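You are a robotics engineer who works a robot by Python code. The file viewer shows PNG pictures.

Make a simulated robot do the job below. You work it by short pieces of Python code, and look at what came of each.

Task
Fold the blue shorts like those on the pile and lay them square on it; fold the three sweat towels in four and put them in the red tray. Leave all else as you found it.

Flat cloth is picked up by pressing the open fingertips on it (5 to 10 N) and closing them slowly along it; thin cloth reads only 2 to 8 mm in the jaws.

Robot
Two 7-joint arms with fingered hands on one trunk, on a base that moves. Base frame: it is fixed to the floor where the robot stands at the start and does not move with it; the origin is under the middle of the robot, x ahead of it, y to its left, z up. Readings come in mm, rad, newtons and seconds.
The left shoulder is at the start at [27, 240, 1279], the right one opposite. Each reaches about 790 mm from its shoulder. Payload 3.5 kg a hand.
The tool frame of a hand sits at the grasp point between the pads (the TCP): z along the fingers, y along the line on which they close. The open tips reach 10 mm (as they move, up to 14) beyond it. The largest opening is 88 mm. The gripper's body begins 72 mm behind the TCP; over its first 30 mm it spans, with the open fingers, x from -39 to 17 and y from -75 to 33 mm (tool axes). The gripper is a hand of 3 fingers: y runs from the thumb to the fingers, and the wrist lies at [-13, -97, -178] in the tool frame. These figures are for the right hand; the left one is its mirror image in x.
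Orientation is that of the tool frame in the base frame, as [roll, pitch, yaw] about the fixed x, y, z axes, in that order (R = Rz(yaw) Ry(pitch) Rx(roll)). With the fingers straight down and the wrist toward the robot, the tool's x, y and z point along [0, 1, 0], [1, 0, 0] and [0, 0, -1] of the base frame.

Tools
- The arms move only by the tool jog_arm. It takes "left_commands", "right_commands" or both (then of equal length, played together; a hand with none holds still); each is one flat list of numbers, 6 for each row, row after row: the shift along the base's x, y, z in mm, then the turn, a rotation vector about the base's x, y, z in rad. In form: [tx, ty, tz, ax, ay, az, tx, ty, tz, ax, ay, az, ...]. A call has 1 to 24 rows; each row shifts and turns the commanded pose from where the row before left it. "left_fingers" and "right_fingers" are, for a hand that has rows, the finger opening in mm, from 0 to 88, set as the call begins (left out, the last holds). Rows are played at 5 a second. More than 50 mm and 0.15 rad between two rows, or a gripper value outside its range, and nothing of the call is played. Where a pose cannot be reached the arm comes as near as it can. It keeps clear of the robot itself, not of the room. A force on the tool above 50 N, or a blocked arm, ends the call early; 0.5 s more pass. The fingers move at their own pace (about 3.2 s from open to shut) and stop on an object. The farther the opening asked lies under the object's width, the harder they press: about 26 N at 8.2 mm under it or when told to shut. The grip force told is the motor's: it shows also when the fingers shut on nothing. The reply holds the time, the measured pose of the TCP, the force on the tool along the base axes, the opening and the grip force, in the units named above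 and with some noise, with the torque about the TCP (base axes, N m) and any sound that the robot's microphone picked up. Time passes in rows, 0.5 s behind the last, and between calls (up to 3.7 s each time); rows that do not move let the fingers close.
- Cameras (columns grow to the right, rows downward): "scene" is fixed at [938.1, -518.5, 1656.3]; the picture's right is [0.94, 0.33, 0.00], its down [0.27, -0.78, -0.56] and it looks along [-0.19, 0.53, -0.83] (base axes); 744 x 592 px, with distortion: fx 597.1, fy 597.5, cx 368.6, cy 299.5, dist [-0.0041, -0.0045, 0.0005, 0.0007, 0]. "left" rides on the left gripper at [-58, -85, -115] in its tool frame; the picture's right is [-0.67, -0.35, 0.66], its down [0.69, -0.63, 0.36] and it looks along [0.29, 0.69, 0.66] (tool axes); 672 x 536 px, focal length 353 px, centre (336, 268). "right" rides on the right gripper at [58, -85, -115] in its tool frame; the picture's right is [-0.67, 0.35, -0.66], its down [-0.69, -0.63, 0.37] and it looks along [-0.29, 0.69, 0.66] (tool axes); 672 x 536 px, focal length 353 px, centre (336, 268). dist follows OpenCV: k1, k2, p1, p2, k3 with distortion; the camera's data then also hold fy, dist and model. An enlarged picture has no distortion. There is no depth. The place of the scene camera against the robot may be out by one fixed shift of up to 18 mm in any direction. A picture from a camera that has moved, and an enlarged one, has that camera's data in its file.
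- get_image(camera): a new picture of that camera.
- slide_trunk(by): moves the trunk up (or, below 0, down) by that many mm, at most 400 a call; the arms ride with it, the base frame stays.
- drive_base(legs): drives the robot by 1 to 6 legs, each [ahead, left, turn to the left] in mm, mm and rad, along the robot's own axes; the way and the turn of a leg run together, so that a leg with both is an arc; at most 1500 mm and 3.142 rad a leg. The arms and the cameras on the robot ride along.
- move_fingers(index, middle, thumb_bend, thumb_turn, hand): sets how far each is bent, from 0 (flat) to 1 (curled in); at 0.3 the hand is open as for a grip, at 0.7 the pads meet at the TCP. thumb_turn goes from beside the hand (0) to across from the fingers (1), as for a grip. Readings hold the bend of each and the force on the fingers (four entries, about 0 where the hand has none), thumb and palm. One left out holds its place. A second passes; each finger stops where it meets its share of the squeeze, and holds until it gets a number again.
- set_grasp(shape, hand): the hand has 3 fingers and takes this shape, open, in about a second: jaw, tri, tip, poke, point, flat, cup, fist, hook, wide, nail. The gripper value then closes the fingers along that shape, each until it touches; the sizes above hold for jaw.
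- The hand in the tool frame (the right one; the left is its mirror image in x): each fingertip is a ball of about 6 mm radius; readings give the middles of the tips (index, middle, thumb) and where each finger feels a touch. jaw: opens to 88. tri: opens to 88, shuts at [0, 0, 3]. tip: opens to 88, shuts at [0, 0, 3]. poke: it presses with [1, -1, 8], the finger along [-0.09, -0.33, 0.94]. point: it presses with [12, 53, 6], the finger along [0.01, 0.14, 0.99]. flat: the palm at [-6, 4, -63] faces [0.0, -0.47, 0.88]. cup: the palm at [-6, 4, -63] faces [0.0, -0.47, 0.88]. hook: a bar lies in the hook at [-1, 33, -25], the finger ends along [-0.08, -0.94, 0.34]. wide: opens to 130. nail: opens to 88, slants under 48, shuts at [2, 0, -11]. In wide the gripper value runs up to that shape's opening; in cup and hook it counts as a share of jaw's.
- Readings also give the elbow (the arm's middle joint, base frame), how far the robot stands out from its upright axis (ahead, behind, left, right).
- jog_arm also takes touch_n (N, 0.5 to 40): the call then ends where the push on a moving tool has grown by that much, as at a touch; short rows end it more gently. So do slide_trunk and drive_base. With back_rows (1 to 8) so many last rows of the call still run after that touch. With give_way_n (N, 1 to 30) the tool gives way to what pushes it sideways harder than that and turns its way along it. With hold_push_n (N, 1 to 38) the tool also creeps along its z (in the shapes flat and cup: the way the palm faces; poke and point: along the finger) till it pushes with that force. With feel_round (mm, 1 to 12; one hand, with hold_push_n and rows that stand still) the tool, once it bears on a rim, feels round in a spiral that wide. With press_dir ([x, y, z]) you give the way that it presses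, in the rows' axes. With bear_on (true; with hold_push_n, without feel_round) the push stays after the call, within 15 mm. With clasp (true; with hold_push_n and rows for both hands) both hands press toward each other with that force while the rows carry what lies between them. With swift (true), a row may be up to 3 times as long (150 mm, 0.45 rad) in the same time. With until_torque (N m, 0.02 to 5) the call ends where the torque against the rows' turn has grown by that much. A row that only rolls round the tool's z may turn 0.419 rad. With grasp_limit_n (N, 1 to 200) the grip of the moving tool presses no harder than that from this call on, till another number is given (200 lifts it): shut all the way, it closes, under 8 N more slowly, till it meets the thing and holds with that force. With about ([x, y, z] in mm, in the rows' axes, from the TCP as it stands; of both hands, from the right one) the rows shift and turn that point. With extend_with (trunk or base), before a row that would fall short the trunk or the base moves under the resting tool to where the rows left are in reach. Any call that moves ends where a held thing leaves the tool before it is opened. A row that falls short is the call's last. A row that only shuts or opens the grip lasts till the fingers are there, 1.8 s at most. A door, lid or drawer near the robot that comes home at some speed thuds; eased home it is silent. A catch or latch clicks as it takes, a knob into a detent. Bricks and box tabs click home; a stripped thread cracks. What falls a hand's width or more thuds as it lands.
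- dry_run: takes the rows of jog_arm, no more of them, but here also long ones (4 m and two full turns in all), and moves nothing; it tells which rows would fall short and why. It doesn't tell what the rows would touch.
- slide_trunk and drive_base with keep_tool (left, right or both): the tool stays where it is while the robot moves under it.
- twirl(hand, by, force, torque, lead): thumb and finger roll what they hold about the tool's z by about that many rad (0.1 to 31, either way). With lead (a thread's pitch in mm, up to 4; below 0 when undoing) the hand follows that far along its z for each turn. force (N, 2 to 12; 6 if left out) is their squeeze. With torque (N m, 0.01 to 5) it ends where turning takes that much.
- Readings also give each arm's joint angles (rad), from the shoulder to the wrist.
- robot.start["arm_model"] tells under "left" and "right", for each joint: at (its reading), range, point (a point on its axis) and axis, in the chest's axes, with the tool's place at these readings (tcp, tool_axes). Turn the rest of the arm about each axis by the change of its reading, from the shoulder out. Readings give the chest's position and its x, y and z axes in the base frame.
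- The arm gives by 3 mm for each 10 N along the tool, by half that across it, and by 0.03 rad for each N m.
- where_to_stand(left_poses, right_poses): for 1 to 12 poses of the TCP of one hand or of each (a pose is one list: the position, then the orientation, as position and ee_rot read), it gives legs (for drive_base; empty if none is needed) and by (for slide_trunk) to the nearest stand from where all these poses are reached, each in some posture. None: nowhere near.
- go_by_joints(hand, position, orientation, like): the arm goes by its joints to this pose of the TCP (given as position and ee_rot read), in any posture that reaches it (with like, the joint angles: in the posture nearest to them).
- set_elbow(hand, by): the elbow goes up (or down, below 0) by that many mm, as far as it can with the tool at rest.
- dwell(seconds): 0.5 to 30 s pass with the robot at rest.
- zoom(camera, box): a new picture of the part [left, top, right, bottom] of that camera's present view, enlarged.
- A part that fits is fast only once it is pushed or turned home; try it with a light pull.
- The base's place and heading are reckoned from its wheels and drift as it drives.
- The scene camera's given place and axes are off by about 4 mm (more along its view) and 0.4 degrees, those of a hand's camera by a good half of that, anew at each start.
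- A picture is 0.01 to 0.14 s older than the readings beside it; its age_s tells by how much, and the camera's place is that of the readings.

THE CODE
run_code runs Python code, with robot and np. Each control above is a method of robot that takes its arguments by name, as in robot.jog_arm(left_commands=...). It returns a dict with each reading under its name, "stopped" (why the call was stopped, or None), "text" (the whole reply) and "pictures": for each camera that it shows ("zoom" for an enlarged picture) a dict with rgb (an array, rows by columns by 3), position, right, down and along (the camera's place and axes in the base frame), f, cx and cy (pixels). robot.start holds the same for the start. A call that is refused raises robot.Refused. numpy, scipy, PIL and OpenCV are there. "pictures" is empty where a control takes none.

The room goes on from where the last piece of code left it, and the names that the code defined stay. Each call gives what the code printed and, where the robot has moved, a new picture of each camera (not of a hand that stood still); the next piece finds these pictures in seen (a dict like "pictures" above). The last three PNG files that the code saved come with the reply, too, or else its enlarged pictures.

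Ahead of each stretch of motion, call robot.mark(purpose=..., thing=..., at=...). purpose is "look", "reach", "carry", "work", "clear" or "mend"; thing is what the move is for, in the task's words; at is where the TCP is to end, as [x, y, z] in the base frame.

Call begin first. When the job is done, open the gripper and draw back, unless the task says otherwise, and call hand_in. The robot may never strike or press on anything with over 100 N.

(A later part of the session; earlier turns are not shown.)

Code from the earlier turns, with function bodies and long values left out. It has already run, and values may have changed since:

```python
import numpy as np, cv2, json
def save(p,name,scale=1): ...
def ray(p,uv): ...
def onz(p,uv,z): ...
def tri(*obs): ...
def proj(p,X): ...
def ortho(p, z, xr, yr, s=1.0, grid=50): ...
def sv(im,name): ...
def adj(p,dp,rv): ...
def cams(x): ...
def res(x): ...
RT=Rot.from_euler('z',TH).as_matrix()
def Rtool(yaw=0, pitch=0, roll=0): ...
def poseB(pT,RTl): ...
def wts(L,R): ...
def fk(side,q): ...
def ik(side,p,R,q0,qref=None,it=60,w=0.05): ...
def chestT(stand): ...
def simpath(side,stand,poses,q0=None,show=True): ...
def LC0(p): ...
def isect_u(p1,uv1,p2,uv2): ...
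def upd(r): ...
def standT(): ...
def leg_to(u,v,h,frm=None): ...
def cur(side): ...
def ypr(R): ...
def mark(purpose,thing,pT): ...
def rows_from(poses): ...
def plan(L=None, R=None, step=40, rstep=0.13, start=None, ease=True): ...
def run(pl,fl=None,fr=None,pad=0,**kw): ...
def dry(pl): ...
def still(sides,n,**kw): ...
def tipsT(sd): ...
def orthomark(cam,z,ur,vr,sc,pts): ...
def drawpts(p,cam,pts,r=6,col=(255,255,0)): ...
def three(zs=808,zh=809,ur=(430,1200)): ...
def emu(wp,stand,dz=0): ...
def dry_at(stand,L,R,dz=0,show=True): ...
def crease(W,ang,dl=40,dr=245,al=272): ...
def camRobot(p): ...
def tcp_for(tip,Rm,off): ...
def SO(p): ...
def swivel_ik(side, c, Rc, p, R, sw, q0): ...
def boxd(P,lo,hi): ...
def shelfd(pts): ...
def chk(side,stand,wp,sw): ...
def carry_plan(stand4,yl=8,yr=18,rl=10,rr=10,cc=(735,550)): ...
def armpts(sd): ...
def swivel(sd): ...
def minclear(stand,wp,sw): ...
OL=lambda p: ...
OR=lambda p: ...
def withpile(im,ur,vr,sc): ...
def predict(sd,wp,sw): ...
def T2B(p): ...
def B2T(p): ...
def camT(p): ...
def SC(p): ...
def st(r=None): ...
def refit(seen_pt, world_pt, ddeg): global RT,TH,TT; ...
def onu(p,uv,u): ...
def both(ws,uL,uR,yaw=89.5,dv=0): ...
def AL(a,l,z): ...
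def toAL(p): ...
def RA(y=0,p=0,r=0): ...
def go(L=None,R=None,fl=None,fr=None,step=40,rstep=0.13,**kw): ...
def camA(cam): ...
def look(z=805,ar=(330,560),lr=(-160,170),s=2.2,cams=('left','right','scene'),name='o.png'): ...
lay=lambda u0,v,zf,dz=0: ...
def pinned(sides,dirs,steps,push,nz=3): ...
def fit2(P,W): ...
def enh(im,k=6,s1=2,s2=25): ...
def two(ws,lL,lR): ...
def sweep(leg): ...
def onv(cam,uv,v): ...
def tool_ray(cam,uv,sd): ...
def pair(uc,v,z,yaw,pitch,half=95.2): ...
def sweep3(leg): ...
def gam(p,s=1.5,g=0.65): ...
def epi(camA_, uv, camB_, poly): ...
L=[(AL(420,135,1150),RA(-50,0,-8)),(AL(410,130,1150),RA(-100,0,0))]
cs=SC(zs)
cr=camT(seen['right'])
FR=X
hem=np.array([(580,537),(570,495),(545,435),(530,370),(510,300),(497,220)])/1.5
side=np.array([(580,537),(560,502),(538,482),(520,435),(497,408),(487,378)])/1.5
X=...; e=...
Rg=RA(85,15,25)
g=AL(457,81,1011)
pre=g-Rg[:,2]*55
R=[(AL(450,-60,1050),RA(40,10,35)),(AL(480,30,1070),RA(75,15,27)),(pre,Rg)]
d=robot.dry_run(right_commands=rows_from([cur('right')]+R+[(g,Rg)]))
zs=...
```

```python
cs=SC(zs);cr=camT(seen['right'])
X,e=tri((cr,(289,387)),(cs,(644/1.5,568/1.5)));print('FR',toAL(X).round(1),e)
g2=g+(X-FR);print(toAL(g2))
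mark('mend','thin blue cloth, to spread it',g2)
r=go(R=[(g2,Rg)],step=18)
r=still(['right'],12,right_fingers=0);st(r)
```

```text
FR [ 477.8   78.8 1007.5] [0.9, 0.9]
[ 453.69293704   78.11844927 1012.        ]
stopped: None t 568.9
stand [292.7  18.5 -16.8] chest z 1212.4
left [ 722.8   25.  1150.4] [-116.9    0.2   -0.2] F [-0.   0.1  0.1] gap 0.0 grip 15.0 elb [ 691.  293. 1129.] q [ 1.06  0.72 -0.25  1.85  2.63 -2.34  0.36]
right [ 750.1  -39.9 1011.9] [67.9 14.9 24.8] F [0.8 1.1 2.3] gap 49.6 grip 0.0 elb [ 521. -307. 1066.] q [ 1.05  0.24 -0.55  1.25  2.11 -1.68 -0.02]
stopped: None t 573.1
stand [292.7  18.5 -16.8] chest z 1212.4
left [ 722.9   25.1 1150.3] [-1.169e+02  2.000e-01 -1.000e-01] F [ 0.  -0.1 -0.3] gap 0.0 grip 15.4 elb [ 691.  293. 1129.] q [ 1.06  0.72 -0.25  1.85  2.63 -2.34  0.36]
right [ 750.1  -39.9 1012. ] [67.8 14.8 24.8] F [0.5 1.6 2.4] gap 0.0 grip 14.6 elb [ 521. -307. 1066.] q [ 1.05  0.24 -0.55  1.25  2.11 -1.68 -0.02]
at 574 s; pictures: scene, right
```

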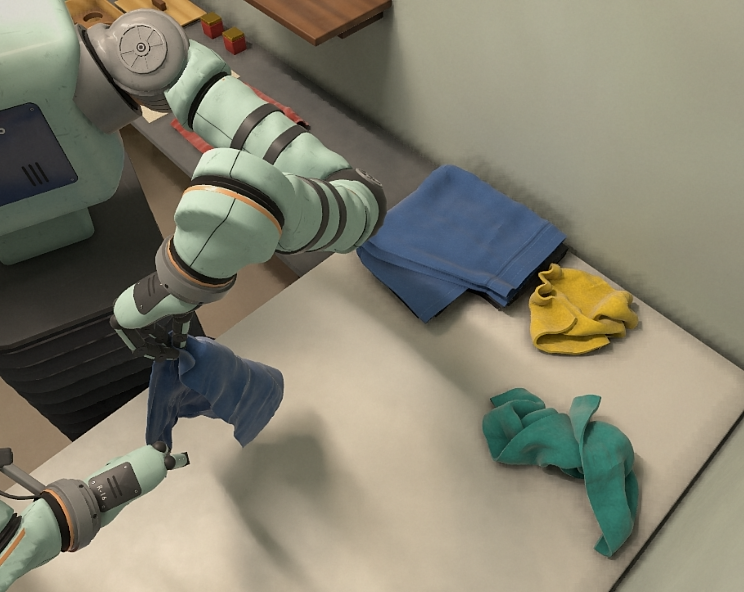

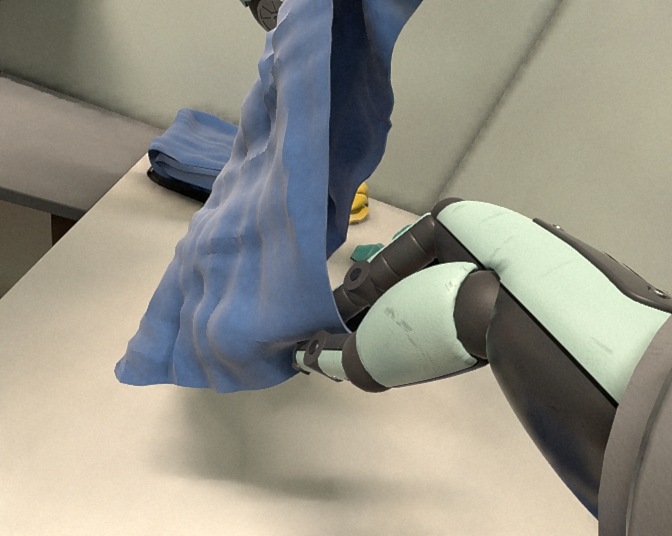

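```python
L=[(AL(405,115,1130),RA(-55,-4,0)),(AL(385,44,1075),RA(0,-12,0))]
R=[(AL(435,-25,1040),RA(50,5,14)),(AL(385,-146,1075),RA(0,-12,0))]
mark('mend','thin blue cloth, to spread it',R[-1][0])
r=go(L=L,R=R,step=30,rstep=0.11)
print(swivel('left'),swivel('right'))
leg=leg_to(318,5,88);print(leg,sweep3(leg))
```

```text
stopped: None t 578.2
stand [292.7  18.5 -16.8] chest z 1212.4
left [ 673.9  -52.1 1075.1] [-17.  -12.1   0.3] F [ 0.8 -1.1  0.2] gap 0.0 grip 14.8 elb [ 713.  245. 1226.] q [ 1.48  0.75 -1.06  2.17  2.   -2.22  2.42]
right [ 618.7 -232.8 1074.5] [-16.8 -12.1   0.3] F [0.1 1.9 0.8] gap 0.0 grip 14.8 elb [ 435. -483. 1221.] q [ 1.3   1.08 -0.92  2.33  1.96 -2.09  2.17]
84.0362727710933 83.47167657228006
[14.686670771188194, -29.709725355644647, 1.829784746686184] {'left': (93, 'shelf', 11, [311.0, 449.0, 1124.0]), 'right': (26, 'rwall', 4, [435.0, -484.0, 1220.0])}
at 579 s; pictures: scene, right, left
```

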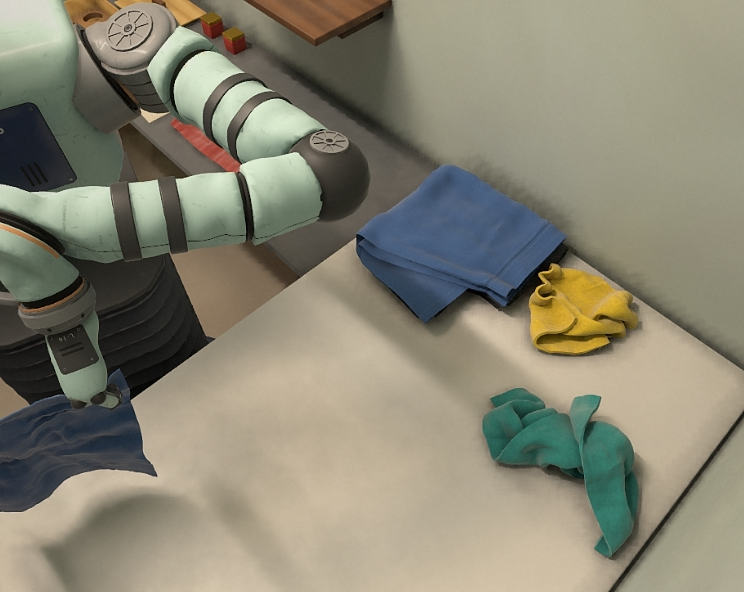

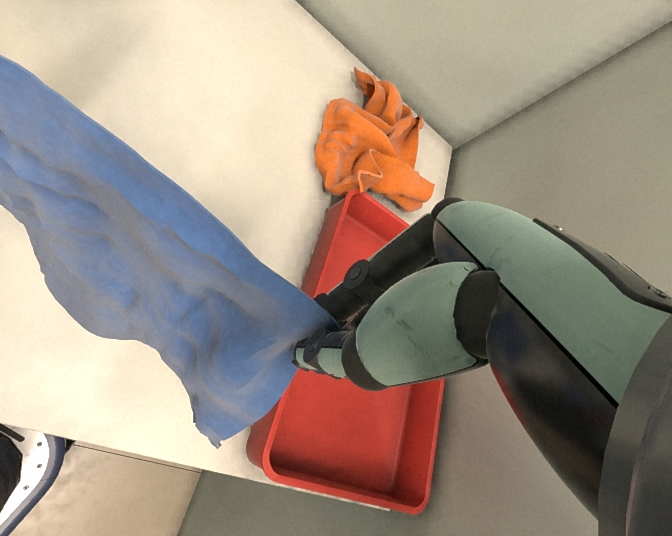

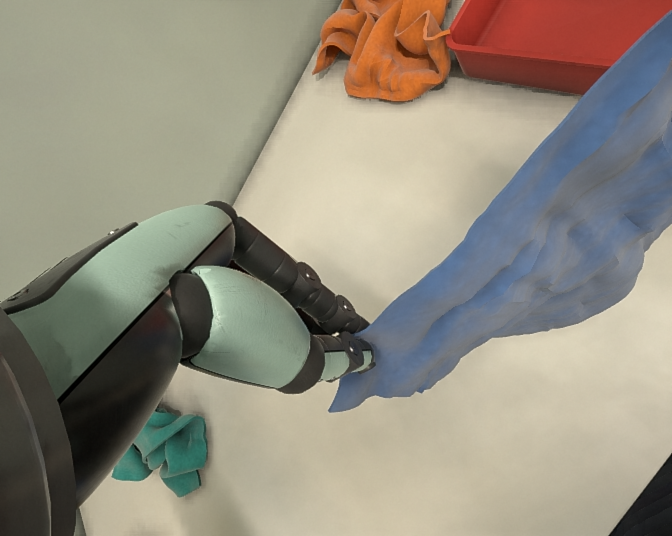

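```python
mark('mend','thin blue cloth, back to the bench',(470,390,1075))
r=robot.drive_base(legs=[leg_to(312,8,89)]);st(r)
```

```text
stopped: None t 583.3
stand [310.6   4.4  86.6] chest z 1212.4
left [ 287.8  391.5 1074.6] [ 86.3 -12.1   0.2] F [ 1.   0.4 -0.3] gap 0.0 grip 14.5 elb [ -10.  362. 1225.] q [ 1.48  0.75 -1.06  2.17  2.   -2.22  2.42]
right [ 476.7  378.9 1075.1] [ 86.3 -12.   -0.1] F [-2.4 -1.4  1. ] gap 0.0 grip 15.0 elb [ 763.  258. 1223.] q [ 1.31  1.08 -0.92  2.33  1.97 -2.1   2.18]
at 584 s; pictures: scene, right, left
```

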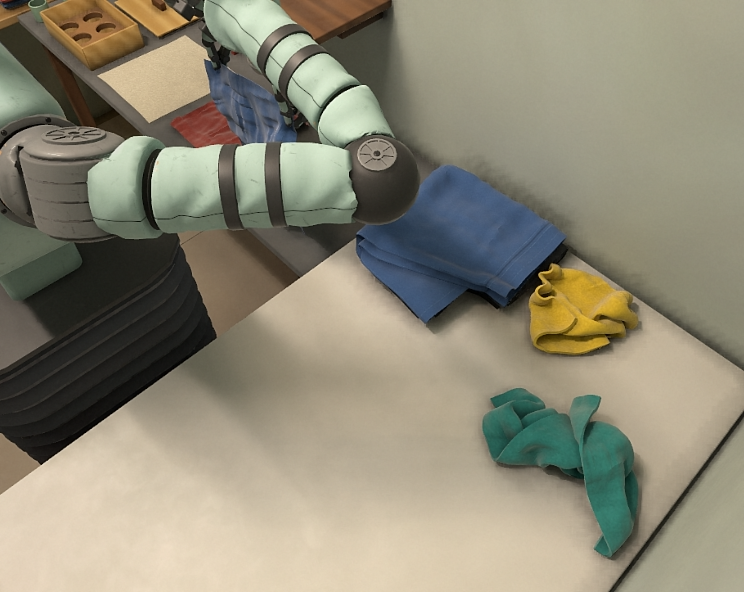

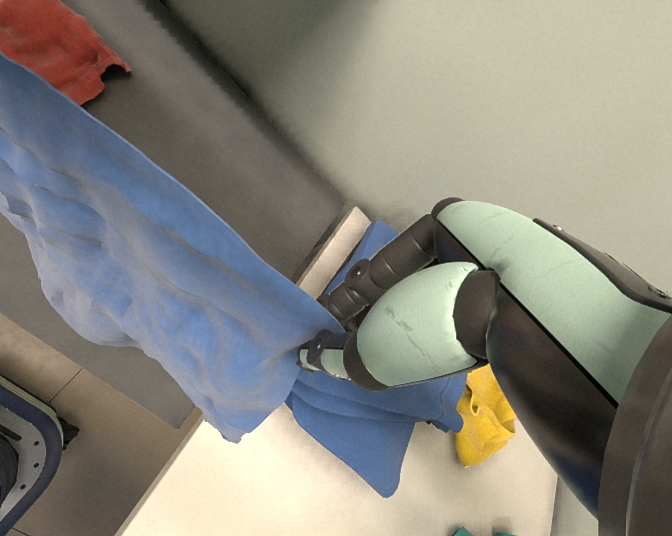

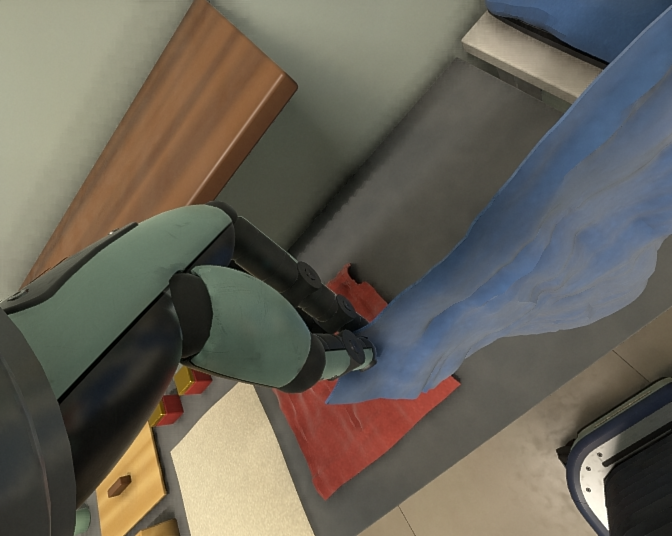

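```python
cl=camT(seen['left']);cr=camT(seen['right'])
P=[onz(cl,(253,383),782),onz(cl,(171,451),782),onz(cl,(326,501),783),onz(cl,(461,383),783),onz(cr,(180,428),781)];print(np.round(P))
f=fit2(P,[(-43.5,607),(-288,609),(-1,382),(232,386),(512,331)]);refit(*f);st()
path=[(335,1040,-20),(306,985,-25),(322,955,-23),(385,922,-16),(470,872,-6),(535,828,0),(566,808,2),(583,797,2)]
ws=[pair(375,v,z,90,p,94.5) for v,z,p in path];L=[w[0] for w in ws];R=[w[1] for w in ws]
predict('left',L,swivel('left'));predict('right',R,swivel('right'))
```

```text
[[ -27.  602.  782.]
 [-269.  638.  782.]
 [  -1.  396.  783.]
 [ 238.  394.  783.]
 [ 528.  323.  781.]]
ddeg -2.13 res [[-0.5, -17.2], [1.8, 7.8], [-8.3, 3.8], [-2.3, 5.7], [9.2, -0.1]]
stand [316.3   5.2  88.7] chest z 1212.4
left [ 279.1  391.2 1074.6] [ 88.5 -12.1   0.2] F [ 1.   0.4 -0.3] gap 0.0 grip 14.5 elb [ -17.  350. 1225.] q [ 1.48  0.75 -1.06  2.17  2.   -2.22  2.42]
right [ 468.4  385.7 1075.1] [ 88.5 -12.   -0.1] F [-2.4 -1.5  1. ] gap 0.0 grip 15.0 elb [ 759.  276. 1223.] q [ 1.31  1.08 -0.92  2.33  1.97 -2.1   2.18]
left [ 280.  335. 1040.] e 0 sw 84 E [ -12.  351. 1195.] W [ 268.  305. 1240.] shelf 231
left [280. 306. 985.] e 0 sw 84 E [ -14.  346. 1165.] W [ 268.  293. 1187.] shelf 223
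left [280. 322. 955.] e 0 sw 84 E [ -17.  341. 1149.] W [ 268.  302. 1157.] shelf 222
left [280. 385. 922.] e 0 sw 84 E [ -19.  336. 1133.] W [ 268.  341. 1120.] shelf 215
left [280. 470. 872.] e 0 sw 84 E [  -8.  330. 1108.] W [ 268.  392. 1059.] shelf 161
left [280. 535. 828.] e 0 sw 84 E [  15.  327. 1086.] W [ 268.  438. 1006.] shelf 126
left [280. 566. 808.] e 0 sw 84 E [  34.  326. 1078.] W [268. 463. 982.] shelf 118
left [280. 583. 797.] e 0 sw 84 E [  48.  327. 1075.] W [268. 480. 971.] shelf 113
right [ 470.  335. 1040.] e 0 sw 84 E [ 764.  270. 1198.] W [ 482.  305. 1240.] shelf 331
right [470. 306. 985.] e 0 sw 84 E [ 767.  262. 1167.] W [ 482.  293. 1187.] shelf 319
right [470. 322. 955.] e 0 sw 84 E [ 766.  258. 1151.] W [ 482.  302. 1157.] shelf 303
right [470. 385. 922.] e 0 sw 84 E [ 758.  260. 1134.] W [ 482.  341. 1120.] shelf 264
right [470. 470. 872.] e 0 sw 84 E [ 736.  268. 1108.] W [ 482.  392. 1059.] shelf 221
right [470. 535. 828.] e 0 sw 84 E [ 707.  278. 1086.] W [ 482.  438. 1006.] shelf 198
right [470. 566. 808.] e 0 sw 84 E [ 687.  285. 1077.] W [482. 463. 982.] shelf 192
right [470. 583. 797.] e 0 sw 84 E [ 672.  290. 1074.] W [482. 480. 971.] shelf 190
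at 584 s; pictures: none, as the robot has not moved
```

```python
path=[(335,1040,-20),(306,985,-25),(322,955,-23),(385,922,-16),(470,872,-6),(535,828,0),(564,810,0),(580,800,0)]
ws=[pair(375,v,z,90,p,95) for v,z,p in path];L=[w[0] for w in ws];R=[w[1] for w in ws]
mark('mend','thin blue cloth, laid flat in its old place',R[-1][0])
r=go(L=L,R=R,step=32)
zs=robot.zoom(camera='scene',box=[200,90,420,290])['pictures']['zoom'];sv(gam(zs,1.4,0.8),'z1.png')
```

```text
stopped: None t 587.4
stand [316.3   5.2  88.6] chest z 1213.3
left [280.5 579.3 799.5] [89.8 -0.2  0.1] F [ 2.5 -0.4 -0.3] gap 0.0 grip 15.0 elb [  45.  317. 1060.] q [ 1.03  0.38 -1.22  1.2   0.78 -1.25  1.61]
right [470.3 579.1 799.9] [89.9  0.   0. ] F [-3.1 -1.2 -0.4] gap 0.0 grip 15.6 elb [ 669.  271. 1047.] q [ 0.88  0.58 -1.04  1.34  0.76 -1.16  1.35]
at 587 s; pictures: scene, right, left, z1.png
```

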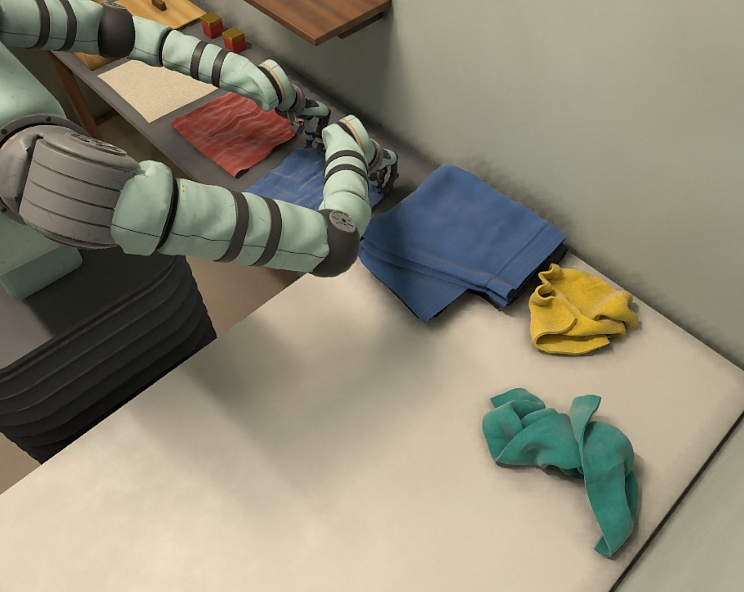

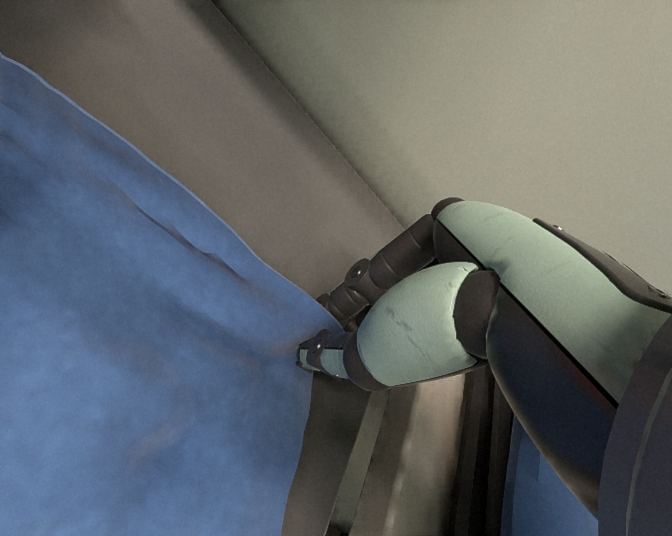

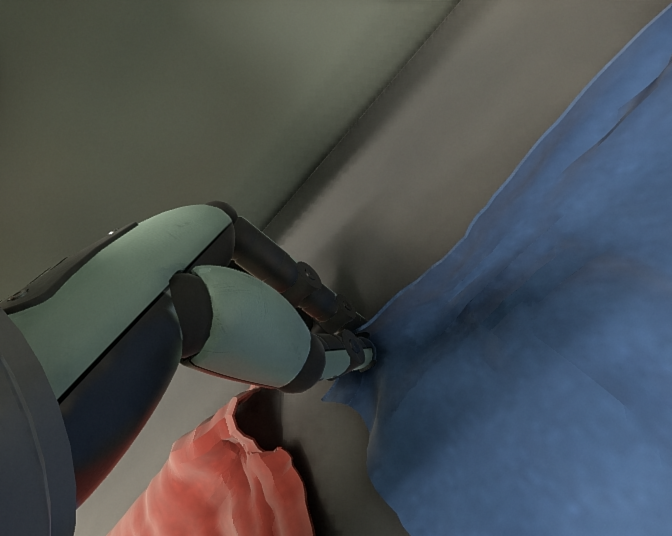

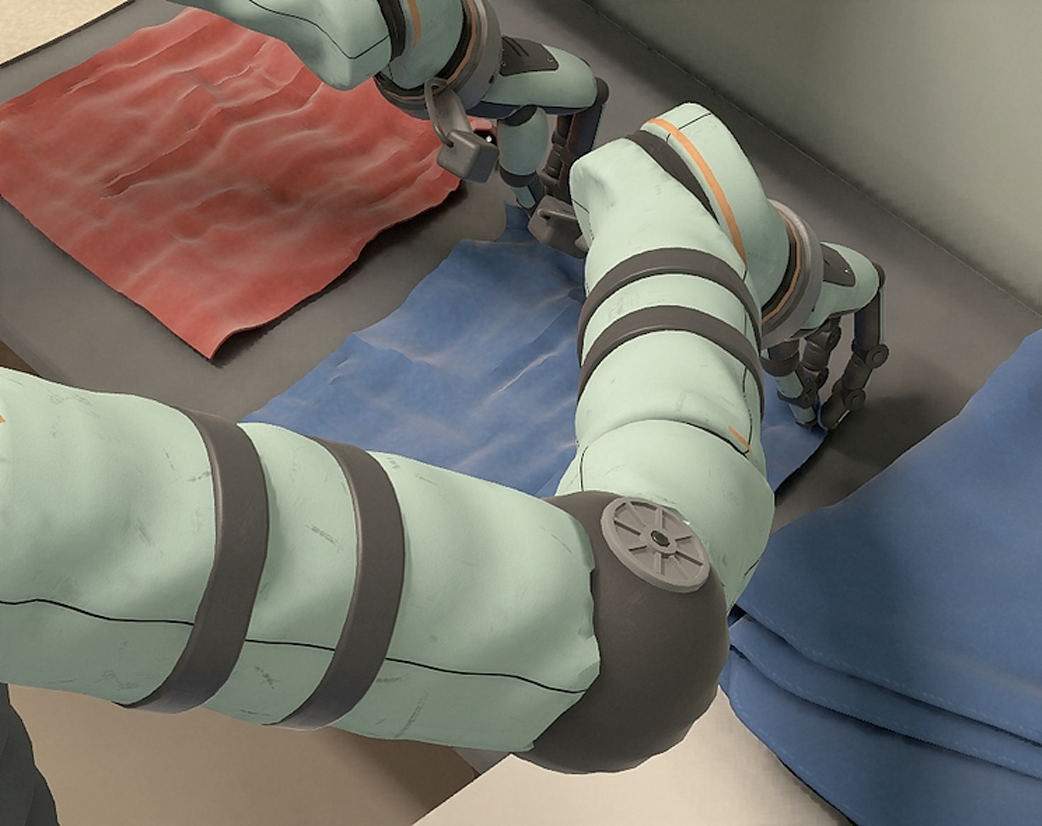

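```python
mark('clear','thin blue cloth',(480,400,935))
rows=np.array([[0,2.0,0,0,0,0]]*6,float);rows[:,:3]=rows[:,:3]@RT.T
r=robot.jog_arm(left_commands=rows.ravel().tolist(),right_commands=rows.ravel().tolist(),left_fingers=45,right_fingers=45);st(r)
L=[((280,594,828),Rtool(90)),((255,510,885),Rtool(90)),(AL(385,120,940),RA(0))]
R=[((470,594,828),Rtool(90)),((465,510,890),Rtool(90)),(AL(395,-130,940),RA(0))]
r=go(L=L,R=R)
look(z=784,ar=(310,640),lr=(-230,110),s=2.0,cams=('left','right'))
zs=robot.zoom(camera='scene',box=[80,20,420,290])['pictures']['zoom'];sv(gam(zs,1.4,0.8),'z1.png')
print(swivel('left'),swivel('right'))
```

```text
stopped: None t 588.9
stand [316.3   5.2  88.6] chest z 1213.3
left [280.7 591.9 799.6] [89.8 -0.1  0.1] F [ 1.1  0.  -1. ] gap 44.4 grip 0.1 elb [  53.  320. 1064.] q [ 1.05  0.36 -1.21  1.13  0.78 -1.2   1.56]
right [470.3 591.5 799.5] [89.9  0.   0. ] F [ 0.2 -0.8  0.7] gap 44.7 grip 0.1 elb [ 661.  277. 1050.] q [ 0.9   0.55 -1.04  1.27  0.77 -1.13  1.32]
stopped: None t 591.0
stand [316.3   5.2  88.6] chest z 1212.3
left [204.7 393.9 940.4] [88.8  0.3 -0.1] F [ 0.9  1.3 -0.3] gap 44.4 grip 0.1 elb [ -97.  277. 1101.] q [ 0.93  0.88 -1.12  2.37  1.18 -2.05  2.21]
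right [455.9 398.1 940.7] [88.7 -0.   0. ] F [-0.7  0.1  1.4] gap 44.7 grip 0.2 elb [ 743.  241. 1077.] q [ 0.82  0.86 -0.98  2.34  1.16 -2.06  2.08]
75.37326069739558 69.27999036333131
at 591 s; pictures: scene, right, left, o.png, z1.png
```

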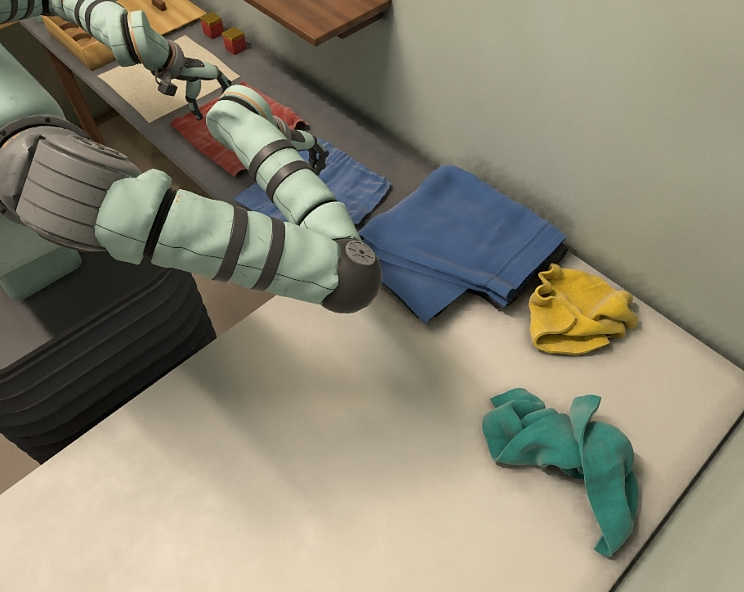

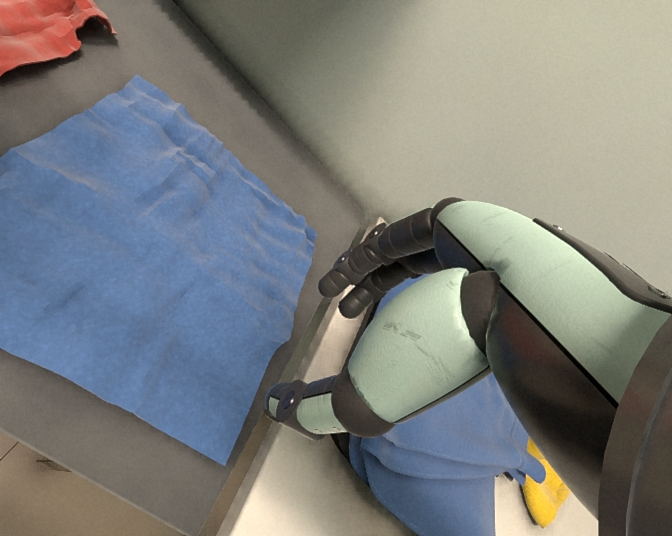

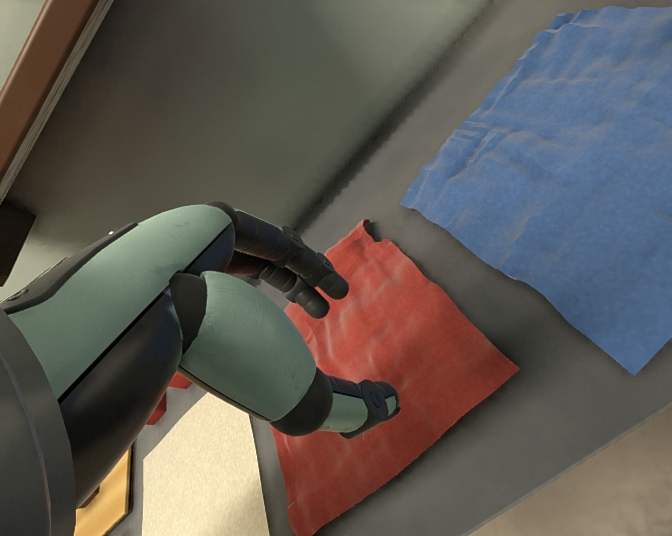

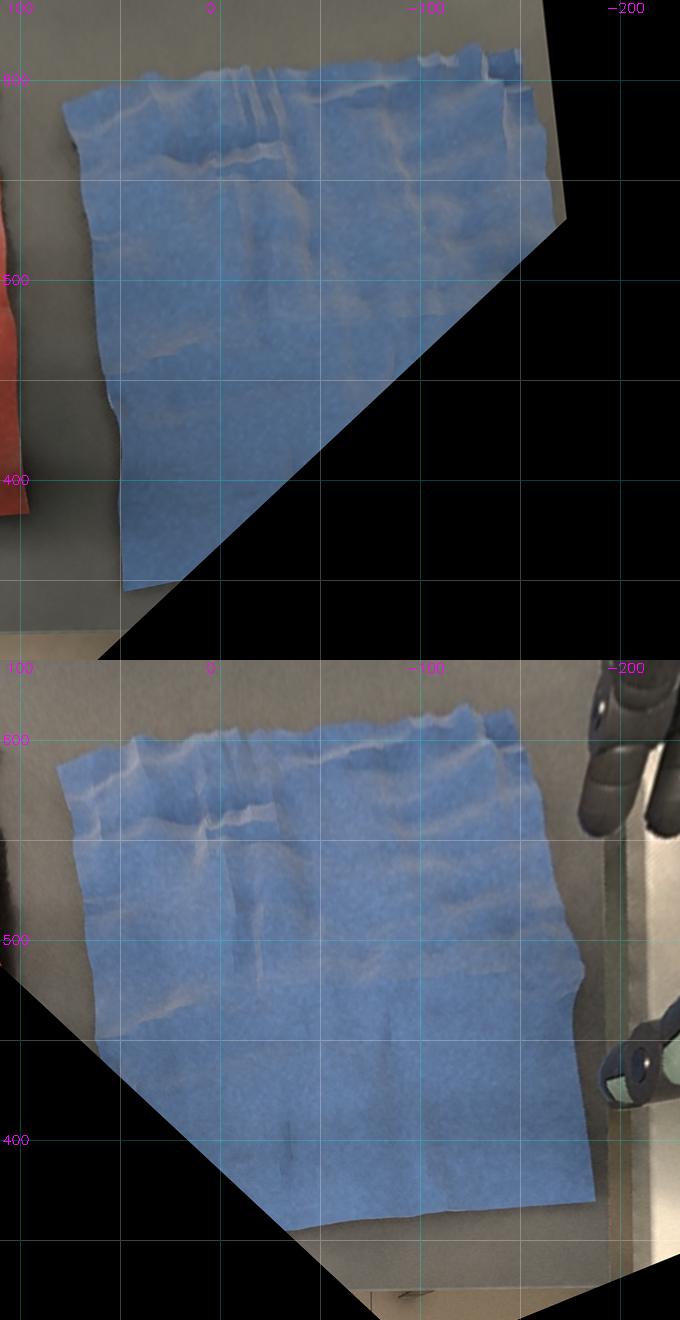

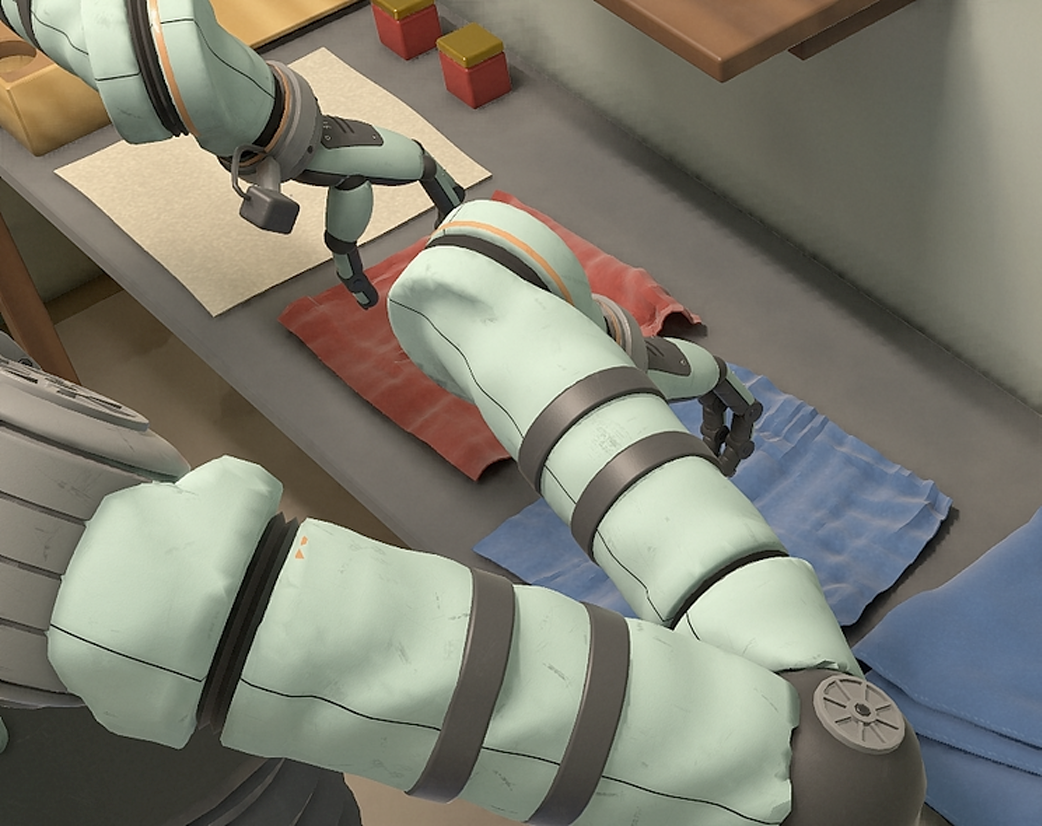

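```python
zt=robot.zoom(camera='scene',box=[470,375,660,570])['pictures']['zoom'];sv(gam(zt,1.8,0.8),'z1.png')
zy=robot.zoom(camera='scene',box=[515,250,655,365])['pictures']['zoom'];sv(gam(zy,1.8,0.9),'z2.png')
sv(ortho(SC(zt),820,(880,1200),(260,540),3.2),'o.png')
```

```text
at 591 s; pictures: z1.png, z2.png, o.png
```

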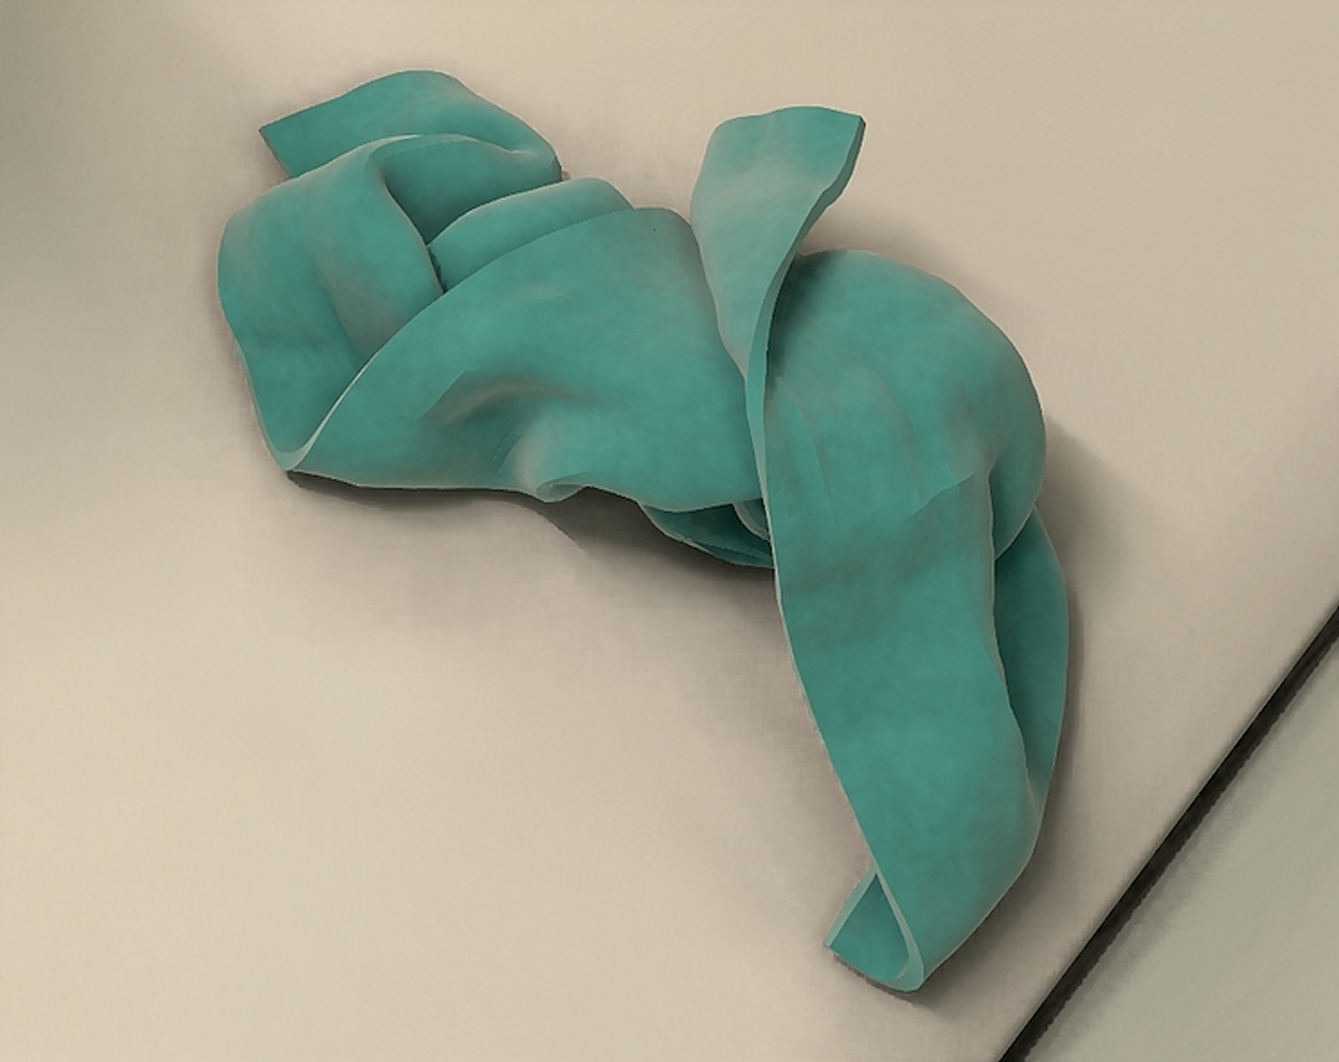

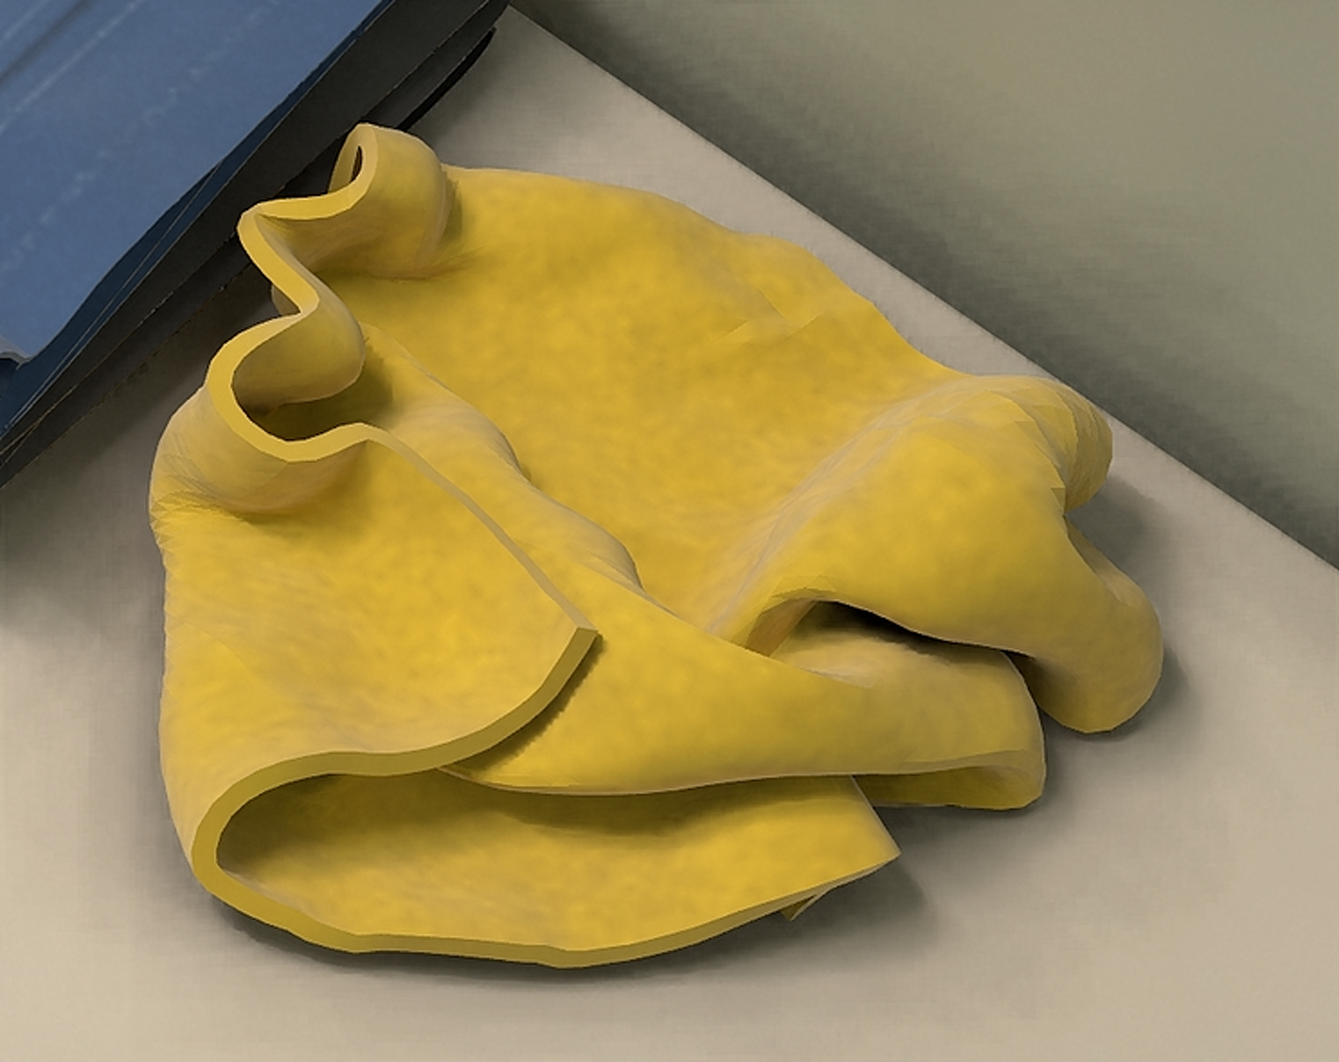

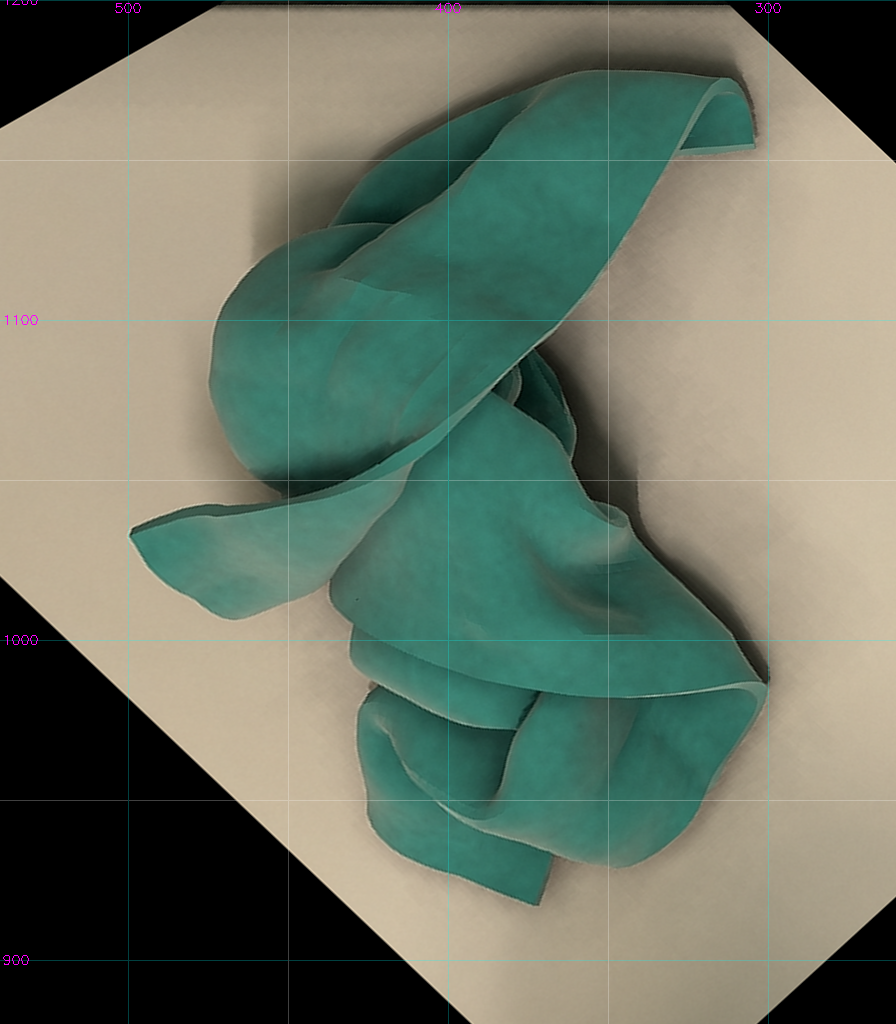

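```python
mark('reach','teal sweat towel',(720,180,940))
r=robot.set_elbow(hand='left',by=-135);upd(r);r=robot.set_elbow(hand='right',by=-105);st(r)
for stand in[(335,70,0),(335,40,0),(330,40,-6)]:
    print('==',stand,sweep3(leg_to(*stand)))
    dry_at(stand,[((850,330,950),Rtool(10,15)),((1005,455,870),Rtool(15,30))],None)
    dry_at(stand,[((800,400,960),Rtool(20,10)),((890,560,830),Rtool(25,20))],None)
    dry_at(stand,None,[((930,-320,830),Rtool(-10,20))])
    dry_at(stand,None,[((700,-240,1100),Rtool(0)),((600,-345,1100),Rtool(0)),((490,-441,1080),Rtool(0)),((490,-441,950),Rtool(0)),((620,-441,900),Rtool(0)),((830,-441,840),Rtool(0))])
```

```text
stopped: None t 593.1
stand [316.3   5.2  88.6] chest z 1212.9
left [204.9 393.3 940.4] [88.8  0.3 -0.1] F [-0.1 -0.9  0.9] gap 44.4 grip 0.2 elb [-31. 192. 967.] q [ 0.46  0.48 -0.62  2.34  1.06 -2.38  1.8 ]
right [455.3 397.1 940.2] [88.5 -0.2 -0. ] F [-1.8  0.3  1.2] gap 44.7 grip 0.0 elb [686. 181. 977.] q [ 0.49  0.53 -0.61  2.32  1.08 -2.32  1.78]
== (335, 70, 0) {'left': (40, 'pile', 10, [532.0, 385.0, 940.0]), 'right': (44, 'pile', 10, [524.0, 372.0, 940.0])}
(335, 70, 0) 0 every row is in reach
(335, 70, 0) 0 every row is in reach
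(335, 70, 0) 0 every row is in reach
(335, 70, 0) 0 every row is in reach
== (335, 40, 0) {'left': (43, 'pile', 10, [524.0, 375.0, 940.0]), 'right': (44, 'pile', 10, [527.0, 368.0, 940.0])}
(335, 40, 0) 0 every row is in reach
(335, 40, 0) 0 every row is in reach
(335, 40, 0) 0 every row is in reach
(335, 40, 0) 0 right hand would fall short: row 1, 2, 3, 4 (row 1: joint 4, 6 at its end (1 is at the shoulder); short by 77.0 mm and 0.0 rad; another posture of the arm reaches the last pose; with extend_with the robot looks for a place from which the rows are in reach)
== (330, 40, -6) {'left': (42, 'pile', 4, [530.0, 379.0, 967.0]), 'right': (45, 'pile', 10, [531.0, 365.0, 940.0])}
(330, 40, -6) 0 every row is in reach
(330, 40, -6) 0 every row is in reach
(330, 40, -6) 0 every row is in reach
(330, 40, -6) 0 every row is in reach
at 593 s; pictures: scene
```

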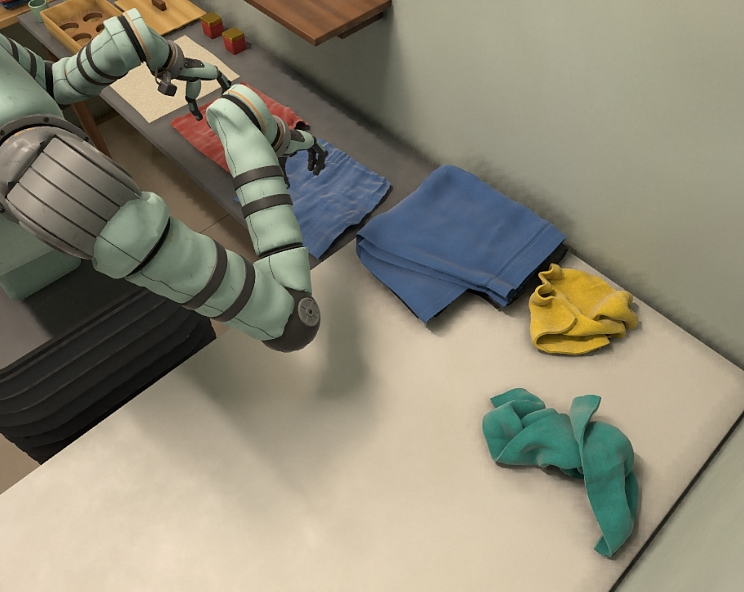

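```python
mark('reach','teal sweat towel',(720,170,940))
r=robot.drive_base(legs=[leg_to(328,62,-2)]);st(r)
cs=SC(robot.get_image(camera='scene')['pictures']['scene'])
q=proj(cs,tipsT('left')[0]);z1=robot.zoom(camera='scene',box=[int(q[0]-60),int(q[1]-50),int(q[0]+40),int(q[1]+40)])['pictures']['zoom']
q=proj(cs,tipsT('right')[0]);z2=robot.zoom(camera='scene',box=[max(0,int(q[0]-70)),int(q[1]-65),int(q[0]+40),int(q[1]+40)])['pictures']['zoom']
sv(np.hstack([z1['rgb'][:590],z2['rgb'][:590]]),'z1.png')
```

```text
stopped: None t 597.5
stand [327.7  60.2  -1.9] chest z 1212.9
left [716.7 169.6 940.5] [-1.6  0.3 -0.1] F [ 0.7 -0.7 -0.9] gap 44.4 grip 0.1 elb [518. 407. 967.] q [ 0.46  0.48 -0.62  2.35  1.06 -2.38  1.81]
right [718.6 -80.9 940.5] [-1.8 -0.1 -0.1] F [-1.1  1.2  0. ] gap 44.7 grip 0.1 elb [ 502. -309.  977.] q [ 0.49  0.53 -0.62  2.32  1.08 -2.32  1.78]
at 598 s; pictures: scene, right, left, z1.png
```

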